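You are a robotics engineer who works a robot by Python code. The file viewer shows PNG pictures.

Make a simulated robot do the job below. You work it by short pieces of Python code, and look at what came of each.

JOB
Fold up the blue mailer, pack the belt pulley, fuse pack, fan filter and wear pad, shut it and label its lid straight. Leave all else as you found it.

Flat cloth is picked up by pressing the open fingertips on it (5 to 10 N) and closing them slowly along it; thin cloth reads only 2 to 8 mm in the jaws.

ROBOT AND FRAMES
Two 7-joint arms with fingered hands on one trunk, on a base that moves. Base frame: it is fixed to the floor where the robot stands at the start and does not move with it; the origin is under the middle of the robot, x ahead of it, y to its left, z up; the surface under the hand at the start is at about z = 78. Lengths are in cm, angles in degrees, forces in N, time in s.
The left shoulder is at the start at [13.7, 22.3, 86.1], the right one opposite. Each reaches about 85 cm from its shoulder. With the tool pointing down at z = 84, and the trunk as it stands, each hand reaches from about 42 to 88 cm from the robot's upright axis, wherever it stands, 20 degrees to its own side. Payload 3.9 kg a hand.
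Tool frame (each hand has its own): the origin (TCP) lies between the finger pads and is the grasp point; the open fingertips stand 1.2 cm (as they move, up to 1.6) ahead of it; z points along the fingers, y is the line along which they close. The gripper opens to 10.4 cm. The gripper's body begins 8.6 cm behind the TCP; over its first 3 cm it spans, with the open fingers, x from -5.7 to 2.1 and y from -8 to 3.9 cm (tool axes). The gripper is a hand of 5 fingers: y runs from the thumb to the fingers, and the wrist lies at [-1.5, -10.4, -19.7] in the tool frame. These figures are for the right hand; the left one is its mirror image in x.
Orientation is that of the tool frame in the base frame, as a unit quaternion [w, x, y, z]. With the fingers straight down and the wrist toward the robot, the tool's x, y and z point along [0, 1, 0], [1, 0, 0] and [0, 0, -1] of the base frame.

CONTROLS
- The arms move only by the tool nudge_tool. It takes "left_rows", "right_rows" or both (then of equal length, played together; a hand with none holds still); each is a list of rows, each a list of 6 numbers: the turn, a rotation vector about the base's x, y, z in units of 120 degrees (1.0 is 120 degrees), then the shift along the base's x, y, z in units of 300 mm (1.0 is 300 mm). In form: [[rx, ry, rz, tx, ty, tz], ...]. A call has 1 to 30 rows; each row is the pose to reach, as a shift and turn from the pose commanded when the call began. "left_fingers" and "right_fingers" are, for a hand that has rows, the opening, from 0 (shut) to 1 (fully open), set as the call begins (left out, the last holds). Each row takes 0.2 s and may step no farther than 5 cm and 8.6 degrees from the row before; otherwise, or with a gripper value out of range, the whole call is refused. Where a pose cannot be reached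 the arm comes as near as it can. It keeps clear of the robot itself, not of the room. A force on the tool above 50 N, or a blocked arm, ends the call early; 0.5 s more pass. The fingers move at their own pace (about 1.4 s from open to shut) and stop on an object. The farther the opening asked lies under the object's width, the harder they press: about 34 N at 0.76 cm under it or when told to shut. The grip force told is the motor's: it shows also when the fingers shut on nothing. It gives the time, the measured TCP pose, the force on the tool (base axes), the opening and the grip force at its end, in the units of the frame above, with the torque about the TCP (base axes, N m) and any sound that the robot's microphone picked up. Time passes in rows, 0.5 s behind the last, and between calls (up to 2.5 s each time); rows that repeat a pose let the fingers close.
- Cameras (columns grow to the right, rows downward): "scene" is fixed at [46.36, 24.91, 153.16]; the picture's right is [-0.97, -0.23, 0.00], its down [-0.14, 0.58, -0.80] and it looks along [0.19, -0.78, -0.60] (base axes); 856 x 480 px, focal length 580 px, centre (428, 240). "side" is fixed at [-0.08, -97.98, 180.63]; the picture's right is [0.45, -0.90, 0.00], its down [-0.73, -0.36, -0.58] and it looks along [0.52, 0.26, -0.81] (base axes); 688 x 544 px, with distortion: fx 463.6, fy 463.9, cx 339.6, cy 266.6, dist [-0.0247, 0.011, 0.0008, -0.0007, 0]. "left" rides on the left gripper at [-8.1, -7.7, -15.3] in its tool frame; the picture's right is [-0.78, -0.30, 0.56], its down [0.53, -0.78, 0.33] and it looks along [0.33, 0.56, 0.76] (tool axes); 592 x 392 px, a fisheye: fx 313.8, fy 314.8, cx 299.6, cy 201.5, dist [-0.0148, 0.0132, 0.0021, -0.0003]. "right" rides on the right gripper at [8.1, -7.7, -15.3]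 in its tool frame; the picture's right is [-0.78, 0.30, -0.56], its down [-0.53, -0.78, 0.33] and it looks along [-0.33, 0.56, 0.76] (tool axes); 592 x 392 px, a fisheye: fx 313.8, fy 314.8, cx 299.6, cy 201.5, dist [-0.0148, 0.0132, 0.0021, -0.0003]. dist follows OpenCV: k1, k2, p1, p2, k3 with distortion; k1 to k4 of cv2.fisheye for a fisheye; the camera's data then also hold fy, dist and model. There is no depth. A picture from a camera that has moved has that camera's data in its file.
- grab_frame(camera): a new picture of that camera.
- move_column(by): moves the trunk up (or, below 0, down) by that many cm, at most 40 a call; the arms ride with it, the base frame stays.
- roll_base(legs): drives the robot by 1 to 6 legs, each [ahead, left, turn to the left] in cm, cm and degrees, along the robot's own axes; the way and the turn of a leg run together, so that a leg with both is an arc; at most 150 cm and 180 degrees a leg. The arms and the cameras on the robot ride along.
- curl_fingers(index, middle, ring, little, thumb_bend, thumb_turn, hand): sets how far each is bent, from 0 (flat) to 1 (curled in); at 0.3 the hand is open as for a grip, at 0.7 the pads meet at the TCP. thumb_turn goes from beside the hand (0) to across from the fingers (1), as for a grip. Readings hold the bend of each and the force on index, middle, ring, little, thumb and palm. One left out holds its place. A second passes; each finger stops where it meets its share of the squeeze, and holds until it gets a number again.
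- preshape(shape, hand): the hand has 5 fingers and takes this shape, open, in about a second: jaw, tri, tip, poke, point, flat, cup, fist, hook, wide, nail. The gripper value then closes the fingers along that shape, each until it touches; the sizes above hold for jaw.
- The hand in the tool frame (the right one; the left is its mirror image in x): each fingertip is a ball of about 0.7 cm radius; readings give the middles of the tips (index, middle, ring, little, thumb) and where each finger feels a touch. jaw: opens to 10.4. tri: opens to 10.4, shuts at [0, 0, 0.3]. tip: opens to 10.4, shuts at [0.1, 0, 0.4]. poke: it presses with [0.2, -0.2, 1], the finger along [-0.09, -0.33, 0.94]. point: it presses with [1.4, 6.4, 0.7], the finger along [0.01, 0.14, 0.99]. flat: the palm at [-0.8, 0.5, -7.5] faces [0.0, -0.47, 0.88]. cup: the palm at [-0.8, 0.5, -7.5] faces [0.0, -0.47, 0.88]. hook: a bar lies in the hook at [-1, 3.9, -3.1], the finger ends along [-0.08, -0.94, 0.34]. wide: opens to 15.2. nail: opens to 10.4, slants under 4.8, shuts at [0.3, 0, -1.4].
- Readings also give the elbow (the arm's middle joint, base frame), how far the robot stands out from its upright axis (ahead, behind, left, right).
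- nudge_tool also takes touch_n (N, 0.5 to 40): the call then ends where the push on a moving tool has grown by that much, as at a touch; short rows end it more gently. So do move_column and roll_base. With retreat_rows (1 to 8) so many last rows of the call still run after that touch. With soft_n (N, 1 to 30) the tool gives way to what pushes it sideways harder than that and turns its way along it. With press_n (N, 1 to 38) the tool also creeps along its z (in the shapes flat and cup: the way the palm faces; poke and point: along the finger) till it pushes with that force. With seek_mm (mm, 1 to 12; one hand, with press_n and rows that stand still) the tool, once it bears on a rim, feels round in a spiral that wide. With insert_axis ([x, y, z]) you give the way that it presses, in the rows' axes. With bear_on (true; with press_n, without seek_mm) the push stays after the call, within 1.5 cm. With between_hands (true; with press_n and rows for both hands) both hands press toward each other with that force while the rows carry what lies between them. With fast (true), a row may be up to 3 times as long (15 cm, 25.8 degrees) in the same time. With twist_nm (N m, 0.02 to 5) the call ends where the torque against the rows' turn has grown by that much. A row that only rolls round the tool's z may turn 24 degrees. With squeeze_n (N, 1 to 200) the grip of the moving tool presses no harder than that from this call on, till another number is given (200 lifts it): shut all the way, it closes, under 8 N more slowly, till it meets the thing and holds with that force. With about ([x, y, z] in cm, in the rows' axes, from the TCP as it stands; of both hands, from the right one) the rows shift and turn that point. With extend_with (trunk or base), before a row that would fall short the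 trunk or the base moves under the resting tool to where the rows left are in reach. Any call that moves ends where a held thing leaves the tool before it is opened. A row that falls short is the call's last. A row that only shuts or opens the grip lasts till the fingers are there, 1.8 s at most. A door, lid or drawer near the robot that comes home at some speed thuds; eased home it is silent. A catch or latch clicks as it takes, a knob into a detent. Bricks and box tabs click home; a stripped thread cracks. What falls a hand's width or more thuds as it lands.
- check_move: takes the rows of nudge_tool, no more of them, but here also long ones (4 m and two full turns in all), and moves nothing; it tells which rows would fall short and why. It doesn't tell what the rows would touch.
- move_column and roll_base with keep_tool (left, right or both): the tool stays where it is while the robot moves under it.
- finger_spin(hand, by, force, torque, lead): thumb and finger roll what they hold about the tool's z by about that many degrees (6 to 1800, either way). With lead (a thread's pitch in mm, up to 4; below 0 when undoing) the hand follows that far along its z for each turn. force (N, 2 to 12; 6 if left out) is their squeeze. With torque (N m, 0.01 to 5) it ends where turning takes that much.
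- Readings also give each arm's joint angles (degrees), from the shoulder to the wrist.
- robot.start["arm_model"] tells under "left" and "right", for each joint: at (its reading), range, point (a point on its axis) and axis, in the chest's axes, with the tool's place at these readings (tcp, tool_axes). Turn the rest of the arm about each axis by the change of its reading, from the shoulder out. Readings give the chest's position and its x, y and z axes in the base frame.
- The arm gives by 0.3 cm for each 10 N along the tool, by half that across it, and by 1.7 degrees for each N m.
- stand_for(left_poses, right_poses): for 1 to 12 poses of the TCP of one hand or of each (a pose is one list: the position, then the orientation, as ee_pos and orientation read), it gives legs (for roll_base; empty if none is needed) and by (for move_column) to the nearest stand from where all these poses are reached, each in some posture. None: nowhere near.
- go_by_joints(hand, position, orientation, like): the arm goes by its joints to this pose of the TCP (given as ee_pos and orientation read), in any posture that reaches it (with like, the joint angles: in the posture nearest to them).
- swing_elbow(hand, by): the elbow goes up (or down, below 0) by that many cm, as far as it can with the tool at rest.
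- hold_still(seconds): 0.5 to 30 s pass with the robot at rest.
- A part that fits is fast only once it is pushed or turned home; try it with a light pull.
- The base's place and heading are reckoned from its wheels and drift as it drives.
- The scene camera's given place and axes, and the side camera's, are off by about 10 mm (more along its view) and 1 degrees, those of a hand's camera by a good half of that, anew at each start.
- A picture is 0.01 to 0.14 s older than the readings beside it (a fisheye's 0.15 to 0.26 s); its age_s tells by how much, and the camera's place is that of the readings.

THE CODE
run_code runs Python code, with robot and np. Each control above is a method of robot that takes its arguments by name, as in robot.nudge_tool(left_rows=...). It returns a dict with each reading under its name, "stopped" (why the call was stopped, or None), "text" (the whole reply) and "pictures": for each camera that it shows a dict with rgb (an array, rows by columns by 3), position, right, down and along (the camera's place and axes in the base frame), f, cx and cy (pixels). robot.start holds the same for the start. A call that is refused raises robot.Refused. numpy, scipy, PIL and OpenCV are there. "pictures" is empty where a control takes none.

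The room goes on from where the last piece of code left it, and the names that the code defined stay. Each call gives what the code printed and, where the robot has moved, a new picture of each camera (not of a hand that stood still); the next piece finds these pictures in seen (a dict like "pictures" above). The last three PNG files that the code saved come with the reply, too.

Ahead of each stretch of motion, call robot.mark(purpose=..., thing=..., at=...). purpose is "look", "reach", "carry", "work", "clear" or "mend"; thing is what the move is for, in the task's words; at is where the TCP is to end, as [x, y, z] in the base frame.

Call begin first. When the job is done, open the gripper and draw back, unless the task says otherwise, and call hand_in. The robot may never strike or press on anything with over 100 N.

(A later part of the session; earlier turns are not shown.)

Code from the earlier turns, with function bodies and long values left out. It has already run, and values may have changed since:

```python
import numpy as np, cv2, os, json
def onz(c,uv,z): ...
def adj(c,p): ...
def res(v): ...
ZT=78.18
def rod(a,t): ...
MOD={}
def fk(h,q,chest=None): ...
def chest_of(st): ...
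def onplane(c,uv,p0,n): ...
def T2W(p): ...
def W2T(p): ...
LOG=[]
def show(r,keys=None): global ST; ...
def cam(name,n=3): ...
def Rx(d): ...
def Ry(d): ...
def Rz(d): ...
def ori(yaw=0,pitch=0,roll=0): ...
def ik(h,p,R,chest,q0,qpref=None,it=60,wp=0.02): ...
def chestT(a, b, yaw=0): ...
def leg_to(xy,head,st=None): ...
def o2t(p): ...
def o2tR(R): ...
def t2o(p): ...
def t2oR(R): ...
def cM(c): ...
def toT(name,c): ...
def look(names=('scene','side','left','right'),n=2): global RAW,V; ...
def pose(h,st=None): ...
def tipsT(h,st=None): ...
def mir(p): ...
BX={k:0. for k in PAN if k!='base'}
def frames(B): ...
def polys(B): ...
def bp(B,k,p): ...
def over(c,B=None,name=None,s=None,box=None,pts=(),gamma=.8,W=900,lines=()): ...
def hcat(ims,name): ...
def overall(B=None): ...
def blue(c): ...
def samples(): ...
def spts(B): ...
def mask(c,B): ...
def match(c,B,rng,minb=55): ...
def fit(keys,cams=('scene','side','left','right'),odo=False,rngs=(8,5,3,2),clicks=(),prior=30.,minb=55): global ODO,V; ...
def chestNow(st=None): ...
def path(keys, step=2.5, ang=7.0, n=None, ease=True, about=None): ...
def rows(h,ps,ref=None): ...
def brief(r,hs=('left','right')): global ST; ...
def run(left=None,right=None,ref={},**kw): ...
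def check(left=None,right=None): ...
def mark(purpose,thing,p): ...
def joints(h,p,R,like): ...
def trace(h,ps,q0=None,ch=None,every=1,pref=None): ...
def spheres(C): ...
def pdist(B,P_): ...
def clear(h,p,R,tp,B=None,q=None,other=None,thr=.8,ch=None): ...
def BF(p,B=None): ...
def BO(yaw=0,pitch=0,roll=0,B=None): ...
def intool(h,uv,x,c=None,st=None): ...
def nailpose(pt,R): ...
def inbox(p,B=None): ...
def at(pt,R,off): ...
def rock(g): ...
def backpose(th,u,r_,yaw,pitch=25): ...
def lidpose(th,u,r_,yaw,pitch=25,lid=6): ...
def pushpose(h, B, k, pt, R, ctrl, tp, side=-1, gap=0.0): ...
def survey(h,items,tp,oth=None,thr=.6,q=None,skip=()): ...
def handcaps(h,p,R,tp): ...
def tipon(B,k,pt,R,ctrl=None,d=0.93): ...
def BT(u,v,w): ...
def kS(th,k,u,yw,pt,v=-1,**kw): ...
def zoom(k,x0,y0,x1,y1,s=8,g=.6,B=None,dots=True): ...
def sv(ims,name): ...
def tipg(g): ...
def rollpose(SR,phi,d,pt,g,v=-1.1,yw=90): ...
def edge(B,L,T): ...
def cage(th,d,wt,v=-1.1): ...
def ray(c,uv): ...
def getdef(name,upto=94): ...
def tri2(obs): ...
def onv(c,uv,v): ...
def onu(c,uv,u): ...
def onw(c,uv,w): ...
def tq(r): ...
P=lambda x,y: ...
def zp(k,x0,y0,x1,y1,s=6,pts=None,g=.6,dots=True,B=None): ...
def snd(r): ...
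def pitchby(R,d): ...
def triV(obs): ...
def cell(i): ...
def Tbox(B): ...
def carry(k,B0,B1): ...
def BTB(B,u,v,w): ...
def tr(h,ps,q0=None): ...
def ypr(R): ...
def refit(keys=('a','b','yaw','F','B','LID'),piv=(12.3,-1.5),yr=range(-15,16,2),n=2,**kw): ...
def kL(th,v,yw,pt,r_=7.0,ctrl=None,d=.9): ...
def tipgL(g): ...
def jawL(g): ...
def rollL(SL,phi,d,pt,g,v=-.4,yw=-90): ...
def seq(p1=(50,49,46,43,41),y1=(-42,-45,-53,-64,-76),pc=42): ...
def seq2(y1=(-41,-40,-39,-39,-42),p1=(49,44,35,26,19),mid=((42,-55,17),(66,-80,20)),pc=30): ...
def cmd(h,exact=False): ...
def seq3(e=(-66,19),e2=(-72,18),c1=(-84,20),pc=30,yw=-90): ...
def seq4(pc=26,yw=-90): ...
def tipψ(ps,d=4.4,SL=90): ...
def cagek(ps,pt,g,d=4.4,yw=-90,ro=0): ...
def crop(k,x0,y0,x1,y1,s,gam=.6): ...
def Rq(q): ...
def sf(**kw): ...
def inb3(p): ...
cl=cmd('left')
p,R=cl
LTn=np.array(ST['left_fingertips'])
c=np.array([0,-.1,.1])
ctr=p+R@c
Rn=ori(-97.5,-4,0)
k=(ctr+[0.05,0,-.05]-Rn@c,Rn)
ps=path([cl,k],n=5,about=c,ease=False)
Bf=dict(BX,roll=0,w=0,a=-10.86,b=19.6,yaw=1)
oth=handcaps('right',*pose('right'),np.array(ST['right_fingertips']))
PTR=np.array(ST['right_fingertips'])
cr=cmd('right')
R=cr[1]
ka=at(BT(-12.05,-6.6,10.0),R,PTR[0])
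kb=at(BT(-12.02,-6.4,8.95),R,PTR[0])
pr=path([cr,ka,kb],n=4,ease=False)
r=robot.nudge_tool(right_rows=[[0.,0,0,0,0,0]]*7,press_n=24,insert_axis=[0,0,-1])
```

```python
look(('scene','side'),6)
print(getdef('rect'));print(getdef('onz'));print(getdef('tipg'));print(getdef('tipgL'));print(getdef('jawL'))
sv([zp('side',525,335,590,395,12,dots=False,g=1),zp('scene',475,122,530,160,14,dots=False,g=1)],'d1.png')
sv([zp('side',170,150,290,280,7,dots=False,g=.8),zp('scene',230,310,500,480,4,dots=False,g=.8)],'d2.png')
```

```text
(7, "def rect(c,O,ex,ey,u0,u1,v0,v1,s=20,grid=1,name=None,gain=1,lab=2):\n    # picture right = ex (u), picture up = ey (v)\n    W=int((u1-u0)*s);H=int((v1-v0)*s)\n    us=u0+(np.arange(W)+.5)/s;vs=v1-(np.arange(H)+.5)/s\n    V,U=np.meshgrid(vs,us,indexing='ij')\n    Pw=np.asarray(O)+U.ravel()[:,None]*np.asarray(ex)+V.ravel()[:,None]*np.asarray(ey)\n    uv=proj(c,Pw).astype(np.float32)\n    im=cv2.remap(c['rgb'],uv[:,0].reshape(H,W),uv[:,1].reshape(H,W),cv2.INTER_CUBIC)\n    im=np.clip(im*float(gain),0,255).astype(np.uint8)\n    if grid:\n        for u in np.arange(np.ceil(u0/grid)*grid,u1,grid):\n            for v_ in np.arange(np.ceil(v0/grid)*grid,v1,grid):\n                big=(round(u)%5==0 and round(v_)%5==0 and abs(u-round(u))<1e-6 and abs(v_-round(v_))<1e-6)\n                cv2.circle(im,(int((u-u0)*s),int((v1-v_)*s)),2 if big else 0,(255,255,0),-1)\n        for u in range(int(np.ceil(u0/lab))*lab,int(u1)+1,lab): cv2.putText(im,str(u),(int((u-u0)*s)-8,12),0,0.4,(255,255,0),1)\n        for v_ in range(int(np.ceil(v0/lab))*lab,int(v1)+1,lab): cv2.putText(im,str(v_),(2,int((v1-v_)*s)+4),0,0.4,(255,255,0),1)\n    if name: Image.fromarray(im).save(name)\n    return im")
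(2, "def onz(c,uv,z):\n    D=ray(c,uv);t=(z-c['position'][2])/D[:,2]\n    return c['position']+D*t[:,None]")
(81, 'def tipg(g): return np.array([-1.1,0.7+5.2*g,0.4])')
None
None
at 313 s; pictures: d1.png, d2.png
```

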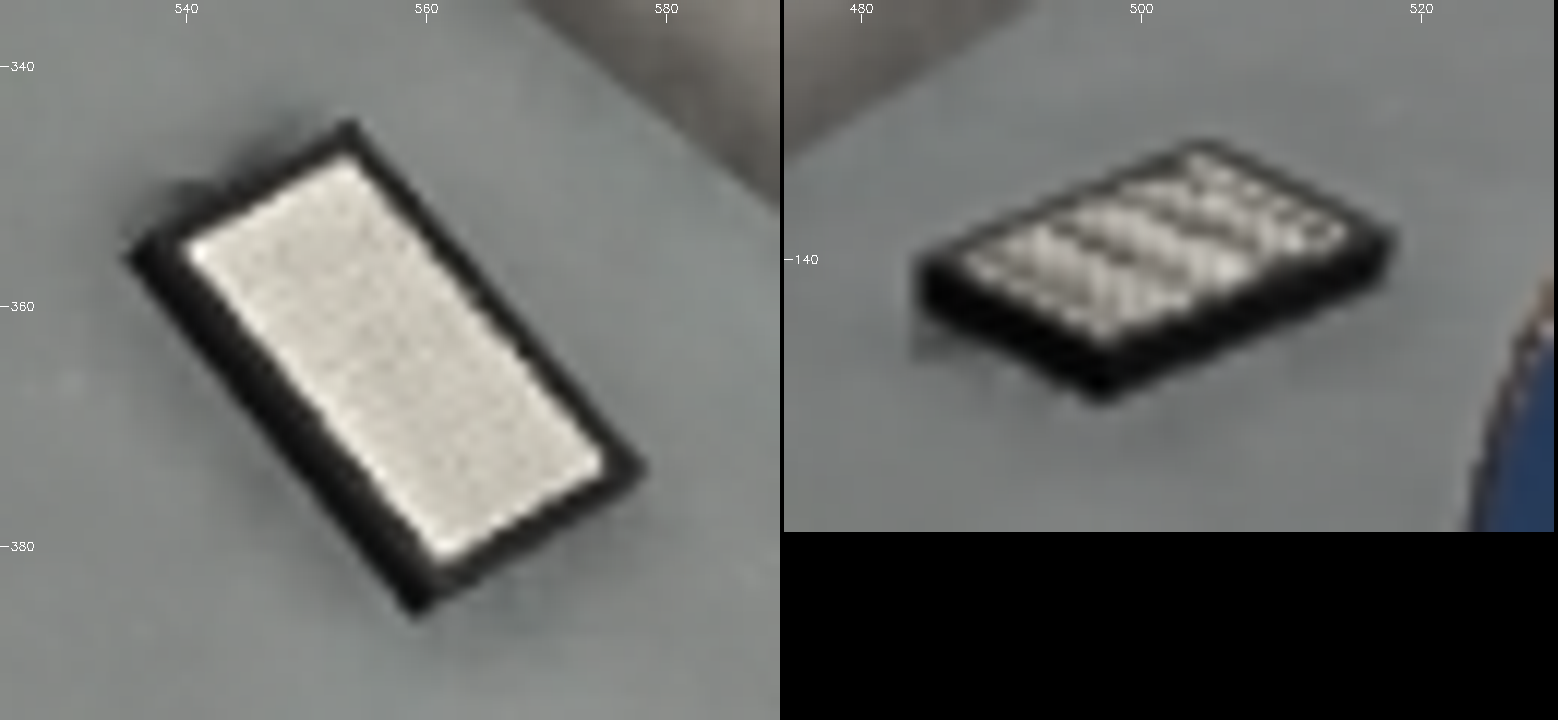

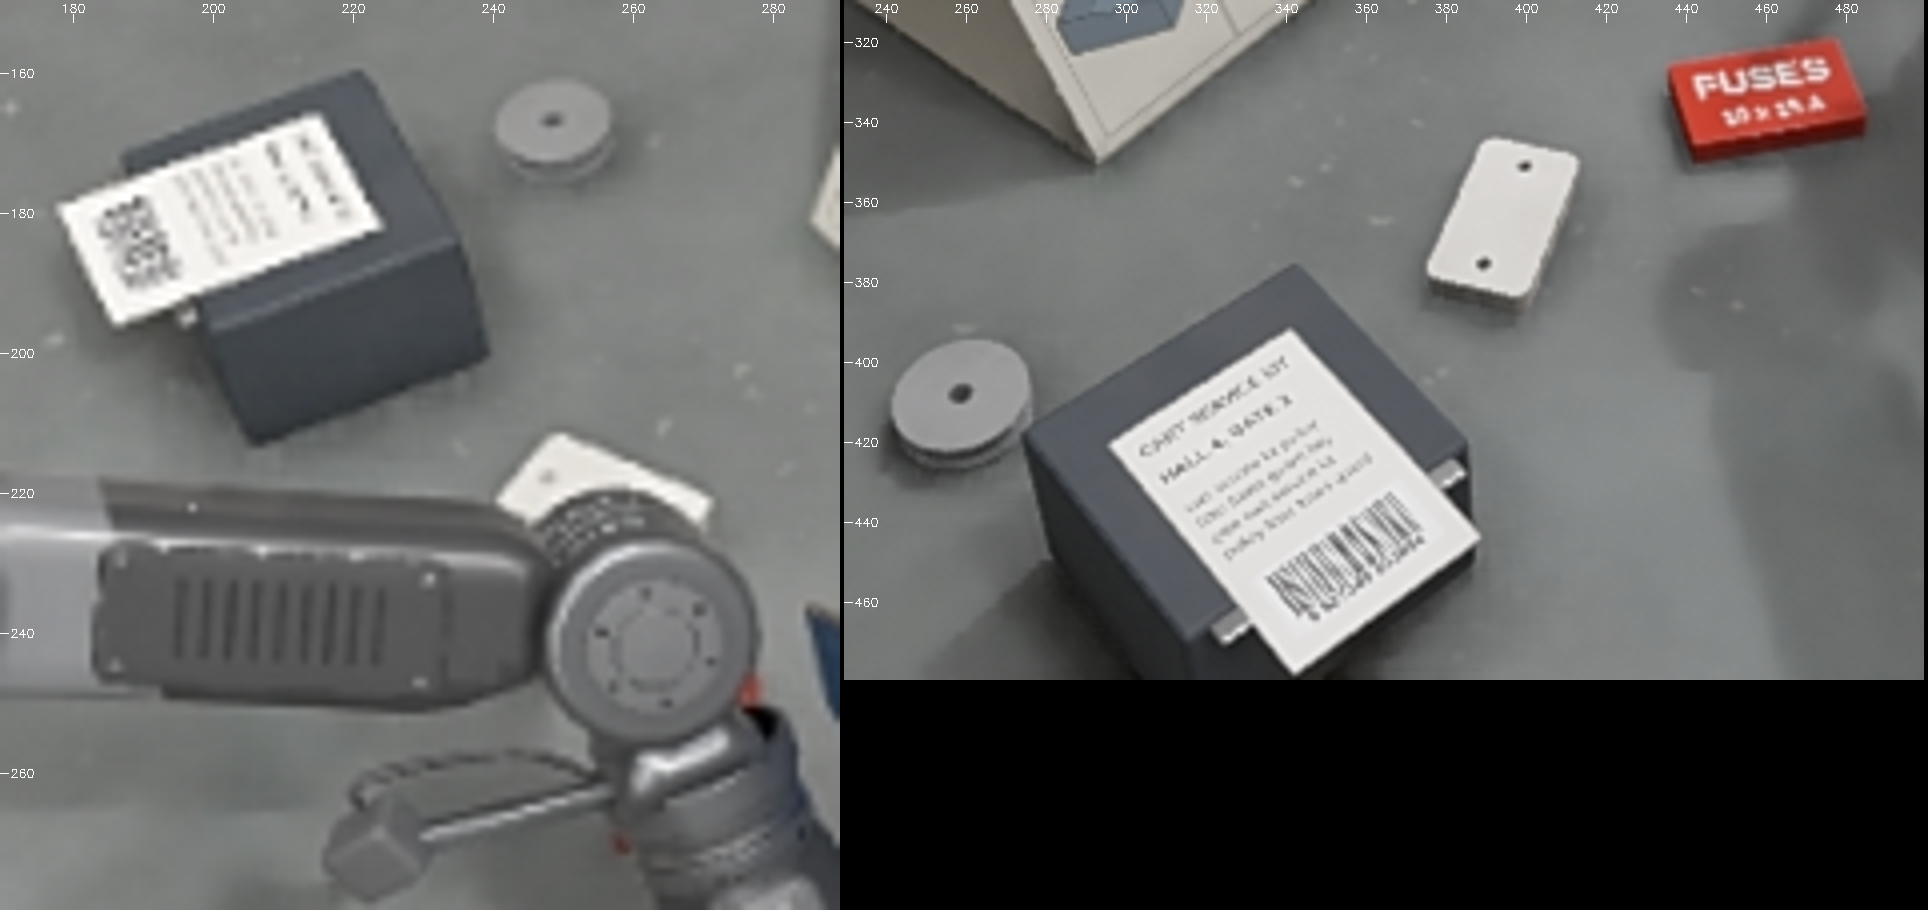

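```python
def tv(a,b,lab=''):
    p,e=triV([('side',a),('scene',b)]);print(lab,p.round(2),[x[1].round(1) for x in e]);return p
FIL=[tv((553.6,344.4),(483.6,140.3),'fil bl'),tv((578.6,373.7),(504.5,131.2),'fil br'),tv((560.5,384.3),(518.5,138.6),'fil fr'),tv((536.8,354.8),(497.3,147.6),'fil fl')]
tv((559.2,386.3),(517.3,141.6),'fil fr bottom');tv((534.7,356),(497.3,150.6),'fil fl bottom')
DSP=[tv((221,159.5),(274.7,418.5),'dsp bl'),tv((234.5,183.3),(342.3,375.3),'dsp br'),tv((199.7,197),(385.5,419.5),'dsp fr'),tv((186.8,172.3),(315.5,470),'dsp fl')]
tv((239.3,200.3),(345,400),'(no)') if False else None
print(onz(V['side'],(239.3,200.3),-.2),onz(V['side'],(206,213.3),-.2))
tv((248.6,166.6),(258.6,407.8),'pulley')
tv((247.8,217.7),(389.3,375.3),'pad hole')
LB=[tv((215,165.5),(295.5,420.5),'lab bl'),tv((224.3,182),(341,391.5),'lab br'),tv((186.3,196.3),(388.7,444),'lab fr'),tv((177.6,178.7),(342,478),'lab fl')]
print('card',[triV([('side',a),('scene',b)])[0].round(1) for a,b in[((286,183),(293,350)),((378,266),(438,238)),((320,90),(209,193)),((431,172),(383,111))]])
rows_=[]
for r in LOG:
    for h in('left','right'):
        if r.get(h+'_shape')=='jaw' and max(r[h+'_finger forces'])<.6: rows_.append((r[h+'_opening'],h,r[h+'_fingertips']))
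last=-1
for o,h,t in sorted(rows_):
    if o-last>.4: print(o,h,t);last=o
```

```text
fil bl [23.63 63.58  1.09] [array([ 0.1, -0.2]), array([0.1, 0.1])]
fil br [31.77 61.63  1.31] [array([ 0.2, -0.3]), array([0.2, 0.2])]
fil fr [30.55 56.31  1.12] [array([ 0., -0.]), array([0., 0.])]
fil fl [22.62 58.41  0.86] [array([ 0.1, -0.2]), array([0.1, 0.1])]
fil fr bottom [30.65 56.53 -0.02] [array([ 0.3, -0.5]), array([0.3, 0.3])]
fil fl bottom [22.44 58.25  0.07] [array([ 0.1, -0.1]), array([0.1, 0.1])]
dsp bl [-76.83  34.46   7.28] [array([-0.1,  0.1]), array([-0.2, -0.2])]
dsp br [-65.52  32.1    7.44] [array([ 0.1, -0.1]), array([0.2, 0.1])]
dsp fr [-67.5   21.79   7.26] [array([ 0.2, -0.2]), array([0.4, 0.3])]
dsp fl [-78.89  24.03   7.15] [array([ 0.2, -0.2]), array([0.5, 0.4])]
[[-65.95  32.38  -0.2 ]] [[-67.93  22.    -0.2 ]]
pulley [-74.74  41.9    1.5 ] [array([-0.,  0.]), array([-0., -0.])]
pad hole [-57.31  30.01   1.19] [array([ 0.1, -0.1]), array([0.2, 0.2])]
lab bl [-75.42  31.62   7.6 ] [array([-0.,  0.]), array([-0., -0.])]
lab br [-67.85  30.13   7.46] [array([ 0. , -0.1]), array([0.1, 0.1])]
lab fr [-70.2   18.98   7.23] [array([ 0., -0.]), array([0.1, 0. ])]
lab fl [-77.76  20.42   7.54] [array([-0. ,  0.1]), array([-0.1, -0.1])]
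card [array([-62.6,  47.5,   0.1]), array([-20.7,  47.2,   0.4]), array([-62.3,  62.1,  26.6]), array([-20.3,  61.8,  26.1])]
0.0 right [[0.71, 0.27, 0.37], [-1.05, 0.22, 0.39], [-2.75, 0.28, 0.0], [-4.36, 4.15, -1.23], [-0.1, -0.19, 0.12]]
3.67 left [[-0.63, 2.17, 0.37], [1.1, 2.41, 0.35], [2.73, 2.53, -0.06], [4.37, 1.77, -1.23], [0.02, -2.78, 0.27]]
6.48 left [[-0.66, 3.97, 0.29], [1.13, 3.84, 0.41], [2.7, 4.07, 0.06], [4.25, 4.08, -1.24], [0.02, -4.11, 0.37]]
7.26 left [[-0.52, 4.22, 0.42], [1.1, 4.32, 0.46], [2.69, 4.43, -0.02], [4.28, 4.46, -1.38], [-0.03, -4.44, 0.25]]
9.68 left [[-0.69, 5.84, 0.17], [1.15, 5.88, 0.31], [2.78, 5.92, -0.02], [4.32, 5.67, -1.94], [0.01, -6.02, 0.1]]
10.3 left [[-0.59, 5.64, 0.36], [1.04, 5.89, 0.34], [2.81, 5.92, 0.05], [4.32, 5.67, -1.94], [-0.01, -5.92, 0.19]]
at 313 s; pictures: none, as the robot has not moved
```

```python
look(n=2);BX.update(TL=90,IL=90);fit(['a','b','yaw','B','LID'])
def jt(o,h):
    t=np.array([[.6,o/2+.65,.35],[-1.1,o/2+.7,.4],[-2.75,o/2+.8,0],[-4.3,o/2+.8,-1.3],[0,-o/2-.85,.3]])
    return t*([1,1,1] if h=='right' else [-1,1,1])
DC=np.mean(DSP,0)*[1,1,0];DY=-11.6
def ddisp(P):
    q=(P-DC)@Rz(DY);d=np.abs(q-[0,0,3.6])-[5.9,5.4,3.9]
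    return np.linalg.norm(np.maximum(d,0),axis=1)+np.minimum(d.max(1),0)
def dcard(P):
    o=np.array([-62.6,47.4,0]);e1=np.array([1,0,0.]);e2=np.array([0,14.6,26.4]);L=np.linalg.norm(e2);e2/=L
    q=P-o;s=np.clip(q@e1,0,42);t=np.clip(q@e2,0,L);return np.linalg.norm(q-s[:,None]*e1-t[:,None]*e2,axis=1)
def other_clear(h,p,R,tp,q=None,ch=None):
    C=handcaps(h,p,R,tp)
    if q is not None:
        pts=fk(h,q,ch)[2];C+=[('fore',pts[3],pts[5],4.)]
    N,P_,r_=spheres(C);o={}
    for k,f in(('disp',ddisp),('card',dcard)):
        d=f(P_)-r_;i=d.argmin();o[k]=(str(N[i]),round(float(d[i]),1))
    return o
def test(h,lab,p,R,o,ch,q0,thr=1.2):
    q,e,er,pts=ik(h,p,R,ch,q0)
    print(lab,q.round(),round(e,1),round(er,1),'reach',np.linalg.norm(pts[5]-pts[1]).round(1),'elb',pts[3].round(),{k:v for k,v in clear(h,p,R,jt(o,h),BX,q,None,thr,ch).items() if 'table' not in k},other_clear(h,p,R,jt(o,h),q,ch));return q
FC=np.mean(FIL,0)*[1,1,0]
qL=[41,37,-45,110,72,-86,-39];qR=None
del qR
print(getdef('qR'))
```

```text
{'a': (-11.68, 0.0), 'b': (21.06, 0.0), 'yaw': (7.8, 0.1), 'B': (85.13, 0.4), 'LID': (8.69, 0.5)} ODO [-0.5  0.   0. ] {'scene': 157, 'side': 252, 'left': 73, 'right': 41} med 0.42
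(6, 'def qR(R):\n    q=Rot.from_matrix(R).as_quat();return [float(q[3]),float(q[0]),float(q[1]),float(q[2])]')
at 313 s; pictures: none, as the robot has not moved
```

```python
exec(getdef('qR')[1])
q0L=[41,37,-45,110,72,-86,-39];q0R=[43,28,-45,93,85,-84,-64]
print(MOD['left']['rng'].tolist(),MOD['right']['rng'].tolist())
chb=chestT(0,-18,30);cha=chestT(-23,-19,0)
q0L=[60,20,-70,70,30,-70,30];q0R=[60,10,-70,70,30,-70,30]
for pt in(0,4):
    test('right','filter',FC+[0,0,1.2],ori(-14,pt),7.4,chb,q0R)
    test('right','filter up',FC+[0,0,9],ori(-14,pt),7.4,chb,q0R)
PU=np.array([-74.74,41.9,0]);FU=np.array([-42.1,26.35,0]);PD=np.array([-54.7,31.0,0])
test('left','pulley',PU+[0,0,1.2],ori(30,0),7.4,cha,q0L)
test('left','pulley up',PU+[0,0,13],ori(30,0),7.4,cha,q0L)
test('left','fuse',FU+[0,0,1.2],ori(-40,0),7.2,cha,q0L)
test('left','pad',PD+[0,0,1.2],ori(21.5,0),6.8,cha,q0L)
for w in(1.3,12):
    test('left','L spot',BT(-5.2,.8,w),BO(0,0),6.6,cha,q0L)
    test('left','R spot',BT(5.2,.8,w),BO(-8,0),6.4,cha,q0L)
    test('right','R spot',BT(5.0,.8,w+1.25),BO(0,0),6.6,cha,q0R)
```

```text
[[-66.0, 170.0], [-23.0, 147.0], [-147.0, 147.0], [2.0, 144.0], [-164.0, 164.0], [-115.0, 115.0], [-172.0, 172.0]] [[-66.0, 170.0], [-23.0, 147.0], [-147.0, 147.0], [2.0, 144.0], [-164.0, 164.0], [-115.0, 115.0], [-172.0, 172.0]]
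filter [ 49.  60. -46.  57.  45. -54.  45.] 0.0 0.0 reach 57.2 elb [35. 21. 26.] {} {'disp': ('cam', 83.0), 'card': ('cam', 35.0)}
filter up [ 55.  64. -44.  64.  47. -63.  43.] 0.0 0.0 reach 55.5 elb [36. 21. 28.] {} {'disp': ('cam', 84.3), 'card': ('cam', 35.5)}
filter [ 47.  62. -47.  62.  41. -51.  51.] 0.0 0.0 reach 56.1 elb [36. 20. 26.] {} {'disp': ('cam', 82.3), 'card': ('cam', 34.7)}
filter up [ 52.  66. -44.  69.  44. -60.  48.] 0.0 0.0 reach 54.3 elb [37. 20. 28.] {} {'disp': ('cam', 83.6), 'card': ('cam', 35.3)}
pulley [ 56.  50. -51.  58.  44. -55.  39.] 0.0 0.0 reach 57.0 elb [-70.   2.  24.] {} {'disp': ('th', 2.9), 'card': ('palm', 12.6)}
pulley up [ 66.  55. -49.  66.  47. -69.  37.] 0.0 0.0 reach 54.9 elb [-71.   2.  28.] {} {'disp': ('th', 5.8), 'card': ('f0', 14.9)}
fuse [ 48.  56. -63. 110.  57. -51.  12.] 0.0 0.0 reach 39.4 elb [-72.  -2.  23.] {} {'disp': ('fore', 15.9), 'card': ('f3', 14.4)}
pad [ 44.  55. -56. 106.  29. -74.  70.] 0.0 0.0 reach 41.0 elb [-72.  -3.  22.] {} {'disp': ('f3', 4.2), 'card': ('f0', 11.7)}
L spot [  53.    6.  -80.  103.   13. -104.   88.] 0.0 0.0 reach 42.3 elb [-47.   9.  16.] {'th/base': 0.3, 'f0/base': 0.4, 'f2/base': 0.7, 'f1/base': 0.3, 'palm/TL': 1.0, 'palm/IL': 1.0} {'disp': ('fore', 21.7), 'card': ('f1', 21.5)}
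R spot [ 57.  -9. -82.  84.  16. -95.  84.] 0.0 0.0 reach 49.6 elb [-38.  10.  18.] {'th/base': 0.3, 'f0/base': 0.4, 'f2/base': 0.7, 'f1/base': 0.3} {'disp': ('fore', 29.4), 'card': ('f3', 22.4)}
R spot [ 43.  50. -62. 126.  26. -77.  60.] 0.0 0.0 reach 32.5 elb [23. -1. 20.] {} {'disp': ('cam', 52.7), 'card': ('f0', 23.7)}
L spot [ 90.   5. -96. 110.  50. -99. 111.] 0.0 0.0 reach 39.7 elb [-47.  16.  34.] {} {'disp': ('fore', 30.5), 'card': ('f1', 24.6)}
R spot [ 81.  -9. -88.  90.  41. -98.  95.] 0.0 0.0 reach 47.3 elb [-38.  15.  30.] {} {'disp': ('fore', 33.5), 'card': ('f3', 25.7)}
R spot [ 61.  52. -62. 132.  43. -88.  62.] 0.0 0.0 reach 29.3 elb [24.  2. 26.] {} {'disp': ('cam', 55.9), 'card': ('f0', 27.0)}
at 313 s; pictures: none, as the robot has not moved
```

```python
def standNow():
    x,y,h=ST['robot x, y, heading'];p=o2t([x,y,ZT]);R=o2tR(Rz(h));return np.array([p[0],p[1],np.degrees(np.arctan2(R[1,0],R[0,0]))-90])
def xfer(k,S0,S1):  # pose at stand S0 -> same pose relative to the robot at stand S1
    Q=Rz(S1[2]-S0[2]);return (Q@(k[0]-[S0[0],S0[1],0])+[S1[0],S1[1],0],Q@k[1])
def drive(S,**kw):
    o=t2o(np.array([S[0],S[1],0.]));R=t2oR(Rz(90+S[2]));hd=np.degrees(np.arctan2(R[1,0],R[0,0]))
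    leg=leg_to(o,hd);print('leg',np.round(leg,1));r=robot.roll_base(legs=[leg],**kw);brief(r);print(standNow());return r
S0=standNow();print(S0);Sb=np.array([0,-20,30.]);Sa=np.array([-22,-21,0.])
cl=cmd('left');cr=cmd('right')
kPU=(PU+[1.2,-2,13],ori(30,0));kFI=(FC+[-.3,-1.2,9],ori(-14,1))
eL=xfer(kPU,Sa,S0);eR=xfer(kFI,Sb,S0);print(eL[0],eR[0])
kl=[cl,(cl[0]+[-.1,-.3,4],cl[1]),(cl[0]+[-2,-1.5,8.7],ori(-88,-2)),(np.array([-38,20,13.5]),ori(-35,0)),eL]
kr=[cr,(cr[0]+[.3,-1,3.5],ori(17,6)),(np.array([-10,4.5,13.5]),ori(10,4)),(np.array([22,10,14]),ori(-12,2)),eR]
pl=[cl]*2+path(kl,step=3,ang=7.5);pr=[cr]*2+path(kr,n=len(pl)-2);print(len(pl),max(np.linalg.norm(pr[i+1][0]-pr[i][0]) for i in range(len(pr)-1)))
e,QL=tr('left',pl);e2,QR=tr('right',pr);print(e,np.round(QL[-1]),e2,np.round(QR[-1]))
for i in range(1,9): print(i,clear('left',*pl[i],jt(7.5,'left'),BX,QL[i],handcaps('right',*pr[i],PTR),.8),clear('right',*pr[i],PTR,BX,QR[i],None,.8))
print(robot.check_move(left_rows=rows('left',pl,cl),right_rows=rows('right',pr,cr))['text'][:400])
```

```text
[ -0.4  -33.44  -0.4 ]
[-51.51  27.82  13.  ] [62.62 20.92  9.  ]
22 5.471118157122234
3.696359138182859e-14 [ 85.  59. -82.  67.  61. -60.  44.] 4.173493594972914e-14 [ 80.  68. -86.  63.  60. -54.  51.]
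1 {} {'f0/F': 0.6, 'f0/EFL': -0.7, 'f0/SL': -0.4, 'f0/TL': -0.7, 'f0/IL': -0.5}
2 {} {}
3 {} {}
4 {} {}
5 {} {}
6 {} {}
7 {} {}
8 {} {}
every row is in reach
left fingertips at the last pose, as now bent (base frame): [[62.8, -39.9, 91.3], [62.2, -38.2, 91.6], [61.6, -36.7, 92.2], [63.2, -34.7, 92.4], [60.6, -39.5, 90.6]]
right fingertips at the last pose, as now bent (base frame): [[14.3, -147.0, 87.1], [9.5, -141.2, 92.8], [8.0, -141.5, 93.5], [6.9, -142.0, 93.9], [13.4, -143.6, 89.7]]
at 313 s; pictures: scene, side
```

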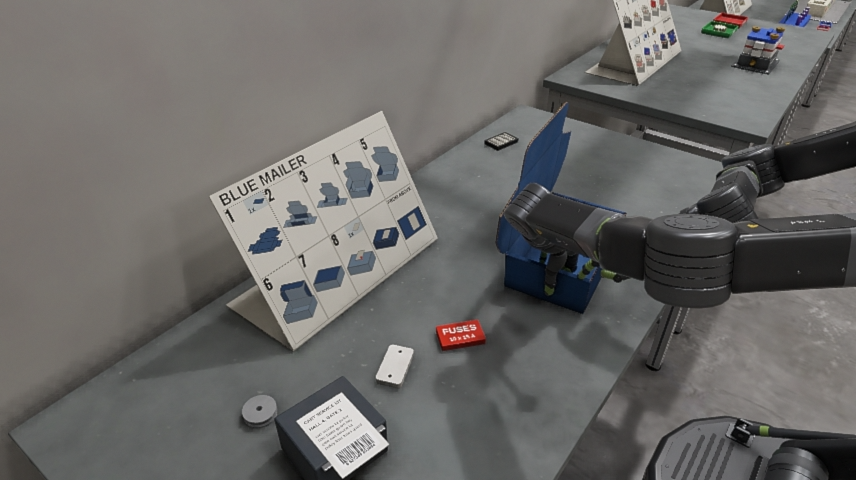

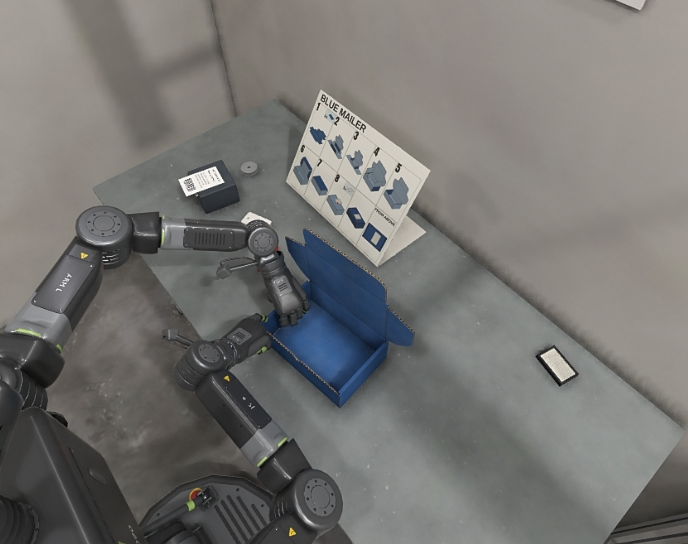

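```python
pl=[cl]*2+path(kl,n=25);pr=[cr]*2+path(kr,n=25)
mark('clear','blue mailer',kr[1][0])
r=run(left=pl,right=pr,ref={'left':cl,'right':cr},left_fingers=.74,squeeze_n=20);snd(r)
mark('reach','fan filter',kFI[0])
r=robot.preshape(shape='jaw',hand='right');brief(r,['right'])
look(n=2);fit(['a','b','yaw','B','LID','F'],cams=('scene','side'));overall()
```

```text
t 320.9 stopped: None | ["left joints allow a turn about the tool's z of: [60.0, -70.0]", "right joints allow a turn about the tool's z of: [60.0, -60.0]"]
left p [-51.41  27.79  13.12] y [-0.5   0.87  0.01] z [-0.    0.01 -1.  ] F [ 0.46  0.2  -0.6 ] open 7.62 ff [0.1, 0.0, 0.0, 0.0, 0.0, 0.1] q [ 108.   58. -121.   68.   75.  -48.   51.] elb [-49. -12.  40.]
right p [62.73 20.81  8.92] y [ 0.7   0.71 -0.03] z [-0.01 -0.03 -1.  ] F [-1.13  0.6   0.1 ] open 9.6 ff [0.0, 0.0, 0.1, 0.0, 0.1, 0.1] q [ 76.  67. -77.  62.  60. -59.  47.] elb [ 52. -17.  32.]
[]
t 321.8 stopped: None | []
right p [62.75 20.81  8.9 ] y [ 0.7   0.71 -0.03] z [-0.01 -0.03 -1.  ] F [ 0.08 -0.18 -0.4 ] open 9.56 ff [0.0, 0.0, 0.1, 0.1, 0.1, 0.0] q [ 76.  67. -77.  62.  60. -59.  47.] elb [ 52. -17.  32.]
{'a': (-11.35, 0.0), 'b': (19.98, 0.0), 'yaw': (9.51, 0.1), 'B': (85.6, 0.4), 'LID': (7.37, 0.5), 'F': (86.45, 1.1)} ODO [-0.5  0.   0. ] {'scene': 217, 'side': 306} med 0.26
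at 325 s; pictures: scene, right, left, side, a.png, b.png
```

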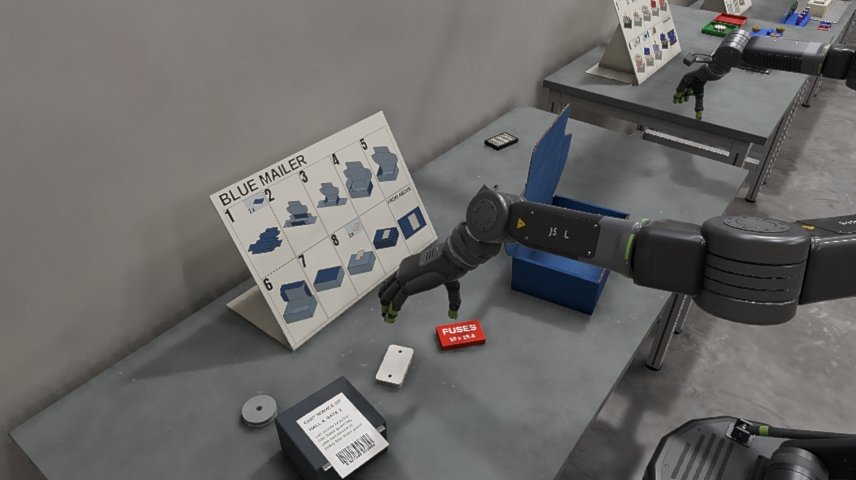

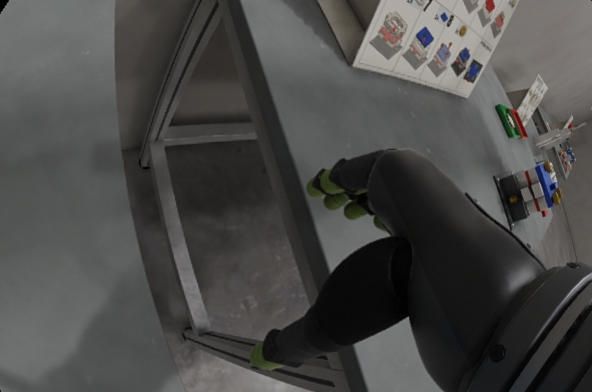

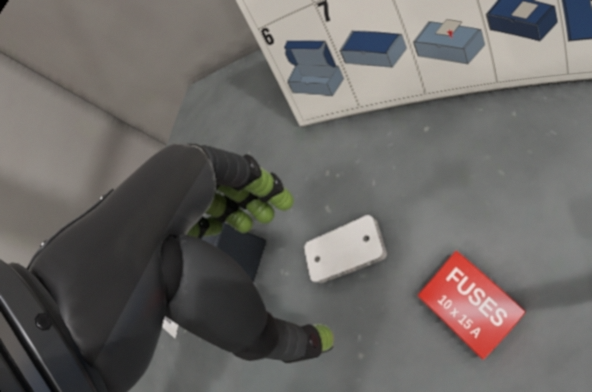

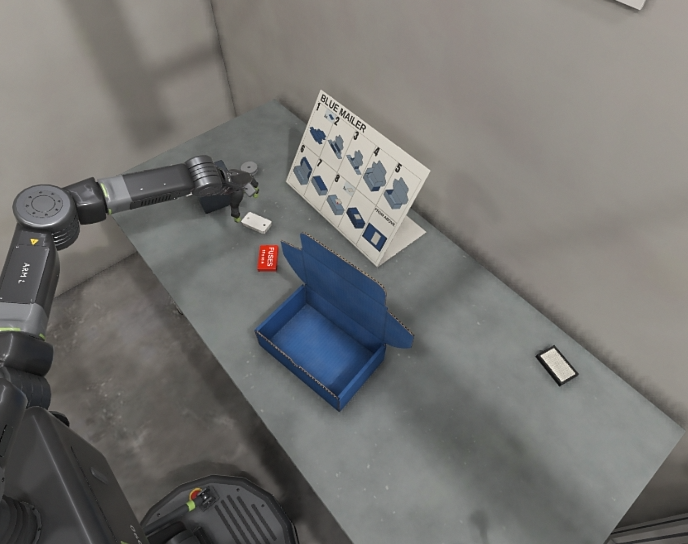

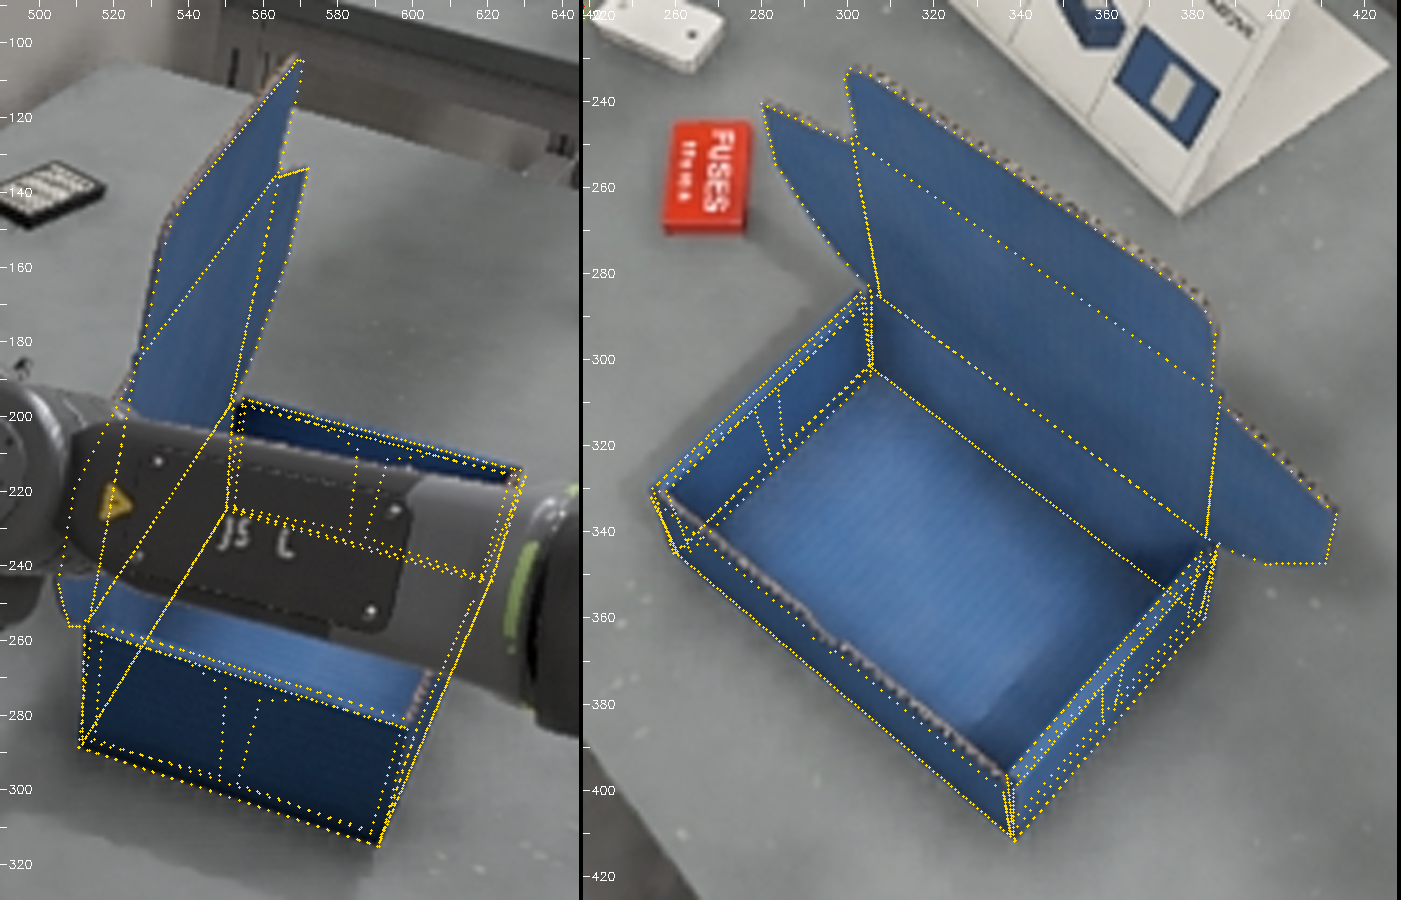

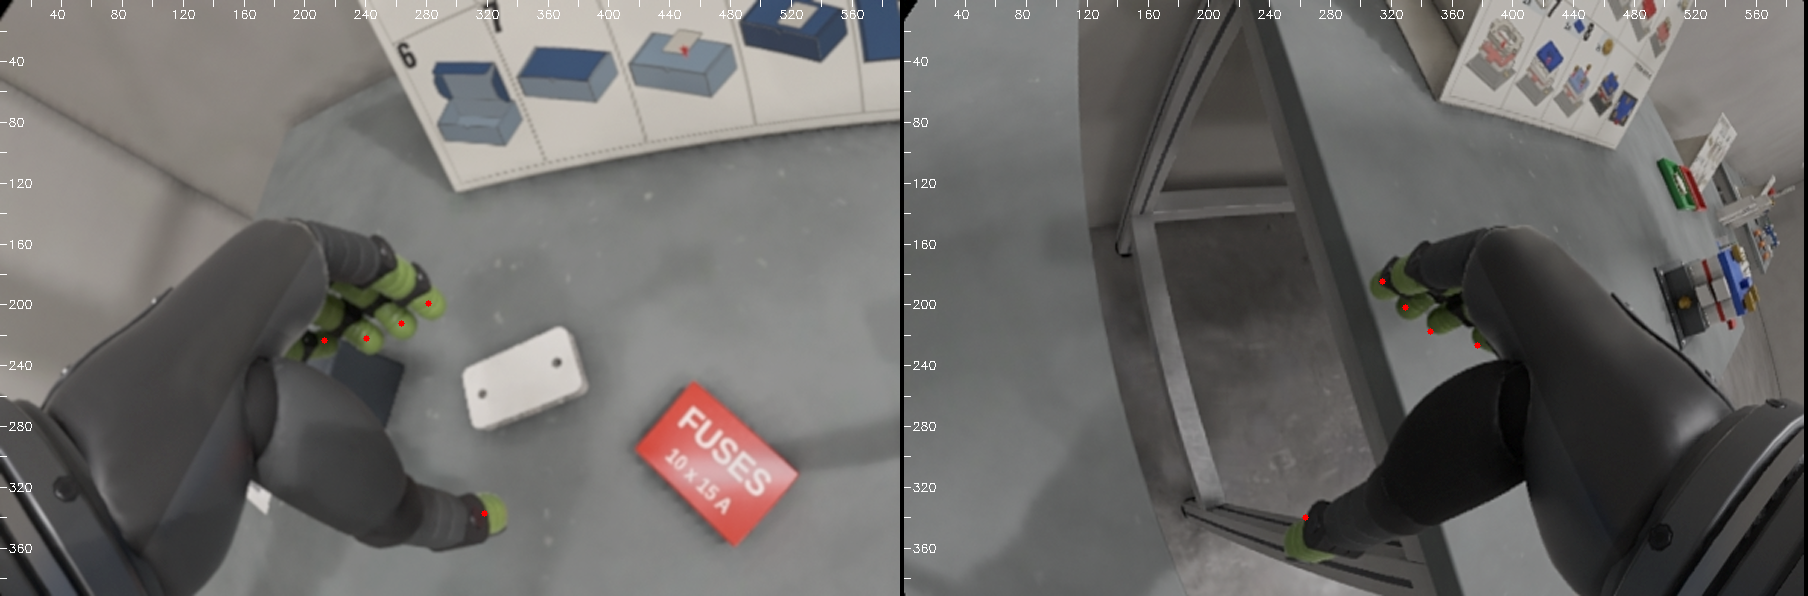

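```python
print('neighbour card corner',onz(V['right'],(356,67),0),'its table edge',onz(V['right'],(300,180),0))
# fuse and pad as the left camera sees them
print([onz(V['left'],uv,1.2)[0].round(2) for uv in[(457.5,251),(525,311.5),(485,357.5),(418.5,295),(317.5,259),(366.5,238.5)]])
mark('reach','fan filter',kFI[0])
r=drive(Sb)
look(n=3)
tp=np.vstack([tipsT('left'),tipsT('right')])
sv([zp('side',480,280,640,420,6,pts=np.vstack([tp,FIL]),dots=False,g=.8),zp('right',200,130,420,380,4,pts=np.vstack([tp,FIL]),dots=False,g=.8)],'d1.png')
```

```text
neighbour card corner [[90.78 45.42  0.  ]] its table edge [[72.23 28.15 -0.  ]]
[array([-43.28,  30.79,   1.2 ]), array([-37.38,  25.74,   1.2 ]), array([-40.38,  22.11,   1.2 ]), array([-46.51,  27.08,   1.2 ]), array([-57.01,  30.11,   1.2 ]), array([-51.86,  32.15,   1.2 ])]
leg [13.  -3.9 30.4]
t 328.2 stopped: None | []
left p [-75.1    6.32  12.96] y [-0.87  0.49  0.  ] z [-0.  0. -1.] F [-1.18  0.47 -0.7 ] open 7.62 ff [0.1, 0.1, 0.1, 0.0, 0.0, 0.0] q [ 108.   58. -121.   68.   75.  -48.   51.] elb [-53. -26.  40.]
right p [26.47 58.85  8.8 ] y [ 0.24  0.97 -0.03] z [ 0.01 -0.04 -1.  ] F [-0.41 -0.07 -0.7 ] open 9.63 ff [0.1, 0.1, 0.0, 0.0, 0.1, 0.1] q [ 76.  66. -77.  62.  60. -59.  47.] elb [36. 21. 32.]
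[  0.42 -19.8   30.4 ]
at 334 s; pictures: scene, right, left, side, d1.png
```

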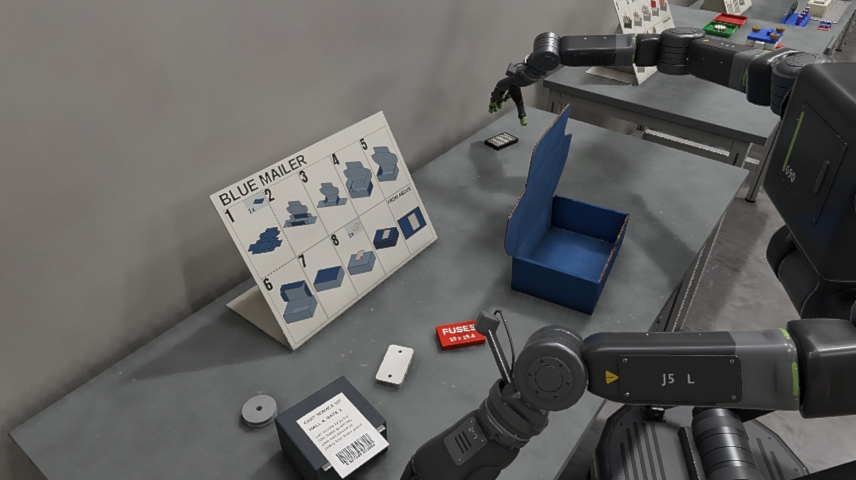

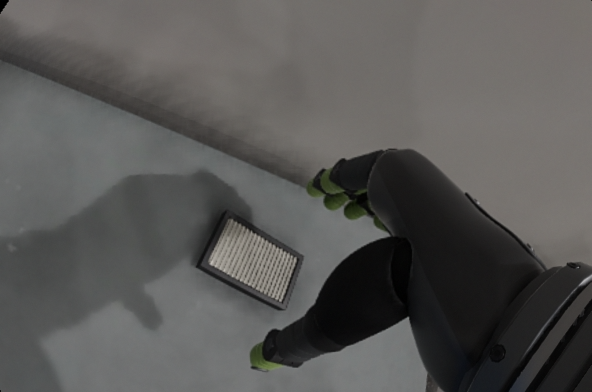

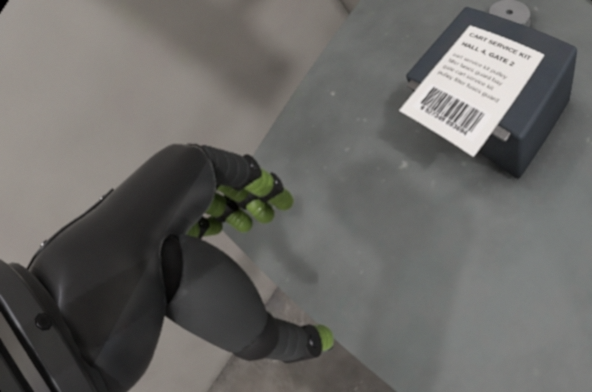

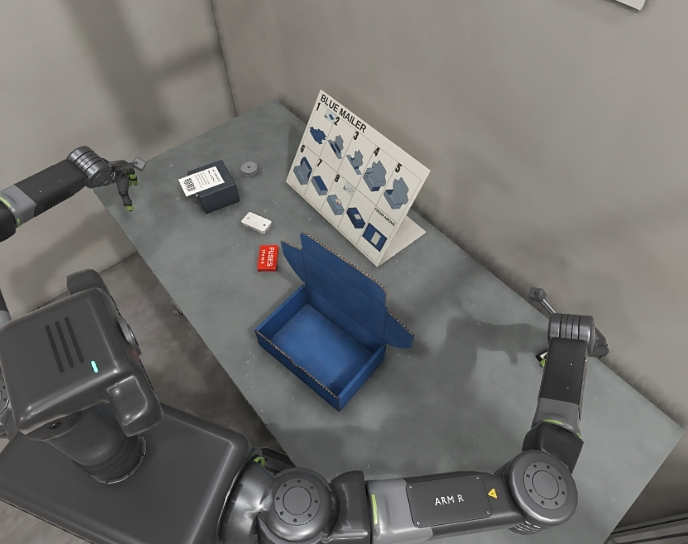

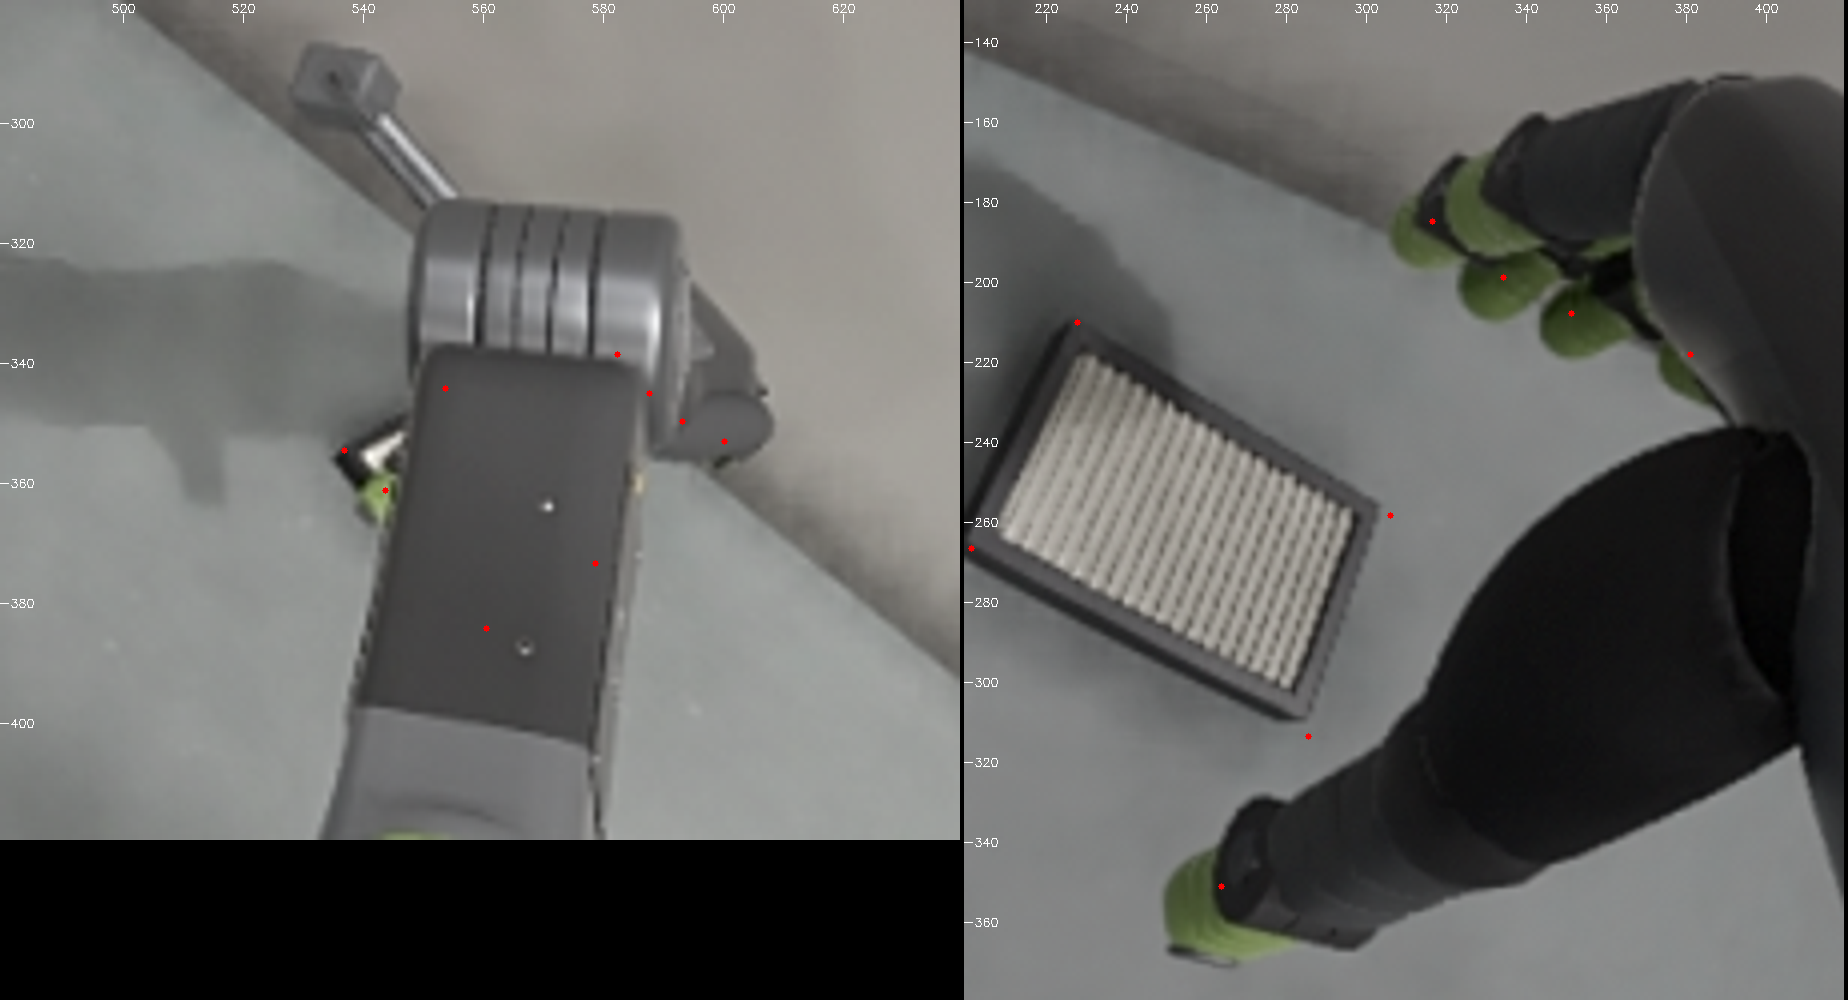

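```python
LABVIEW=dict(V['left'])
c=np.array([onz(V['right'],uv,1.0)[0] for uv in[(226.5,209.5),(303.5,256),(285.5,308.5),(199.5,266.5)]]);print(c.round(2))
fc=c.mean(0);d=(c[1]-c[0])+(c[2]-c[3]);yw=np.degrees(np.arctan2(d[1],d[0]));print(fc,yw,np.linalg.norm(c[0]-c[3]),np.linalg.norm(c[1]-c[2]))
R=ori(yw,0);g=np.array([fc[0],fc[1],0])+R@np.array([.45,0,0])
cr=cmd('right')
pr=path([cr,(g+[0,0,4.2],R),(g+[0,0,1.7],R)],step=2.2)
mark('reach','fan filter',g+[0,0,1])
r=run(right=pr,ref={'right':cr},right_fingers=.73,squeeze_n=12)
cr=cmd('right')
r=run(right=path([cr,(g+[0,0,.35],R)],n=6,ease=False),ref={'right':cr},touch_n=3);snd(r)
print(tipsT('right').round(2),r.get('right_touch'))
look(('right','scene'),2);sv([zp('right',180,130,420,380,4,dots=False,g=.8),zp('scene',460,90,550,170,10,dots=False,g=.8)],'d1.png')
```

```text
[[23.52 63.62  1.  ]
 [31.65 61.88  1.  ]
 [30.54 56.77  1.  ]
 [22.43 58.35  1.  ]]
[27.04 60.16  1.  ] -11.522479933746107 5.378971370939757 5.224710598548114
t 337.3 stopped: None | ["right joints allow a turn about the tool's z of: [50.0, -40.0]"]
right p [26.5  60.3   1.95] y [0.2  0.98 0.01] z [-0.    0.01 -1.  ] F [0.33 0.25 2.6 ] open 7.47 ff [2.8, 0.1, 0.0, 0.0, 0.0, 0.0] q [ 68.  62. -77.  52.  60. -46.  45.] elb [34. 21. 29.]
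t 338.4 stopped: stopped in row 3 (right hand): the force on the tool changed by as much as was asked; the commanded pose now lies on the row's line, as far along as the tool got | ["right joints allow a turn about the tool's z of: [50.0, -40.0]", "stopped in row 3 (right hand): the force on the tool changed by as much as was asked; the commanded pose now lies on the row's line, as far along as the tool got"]
right p [26.48 60.3   2.  ] y [0.2  0.98 0.01] z [-0.    0.01 -1.  ] F [-0.5  -0.11  2.5 ] open 7.6 ff [2.7, 0.0, 0.1, 0.0, 0.0, 0.1] q [ 68.  62. -77.  52.  60. -46.  46.] elb [34. 21. 29.]
["stopped in row 3 (right hand): the force on the tool changed by as much as was asked; the commanded pose now lies on the row's line, as far along as the tool got"]
[[26.86 64.83  1.6 ]
 [28.48 64.46  1.63]
 [30.03 64.24  2.09]
 [31.64 64.04  3.43]
 [25.55 55.72  1.66]] [[0.55, 4.5, 0.96], None, None, None, None]
at 338 s; pictures: scene, right, side, d1.png
```

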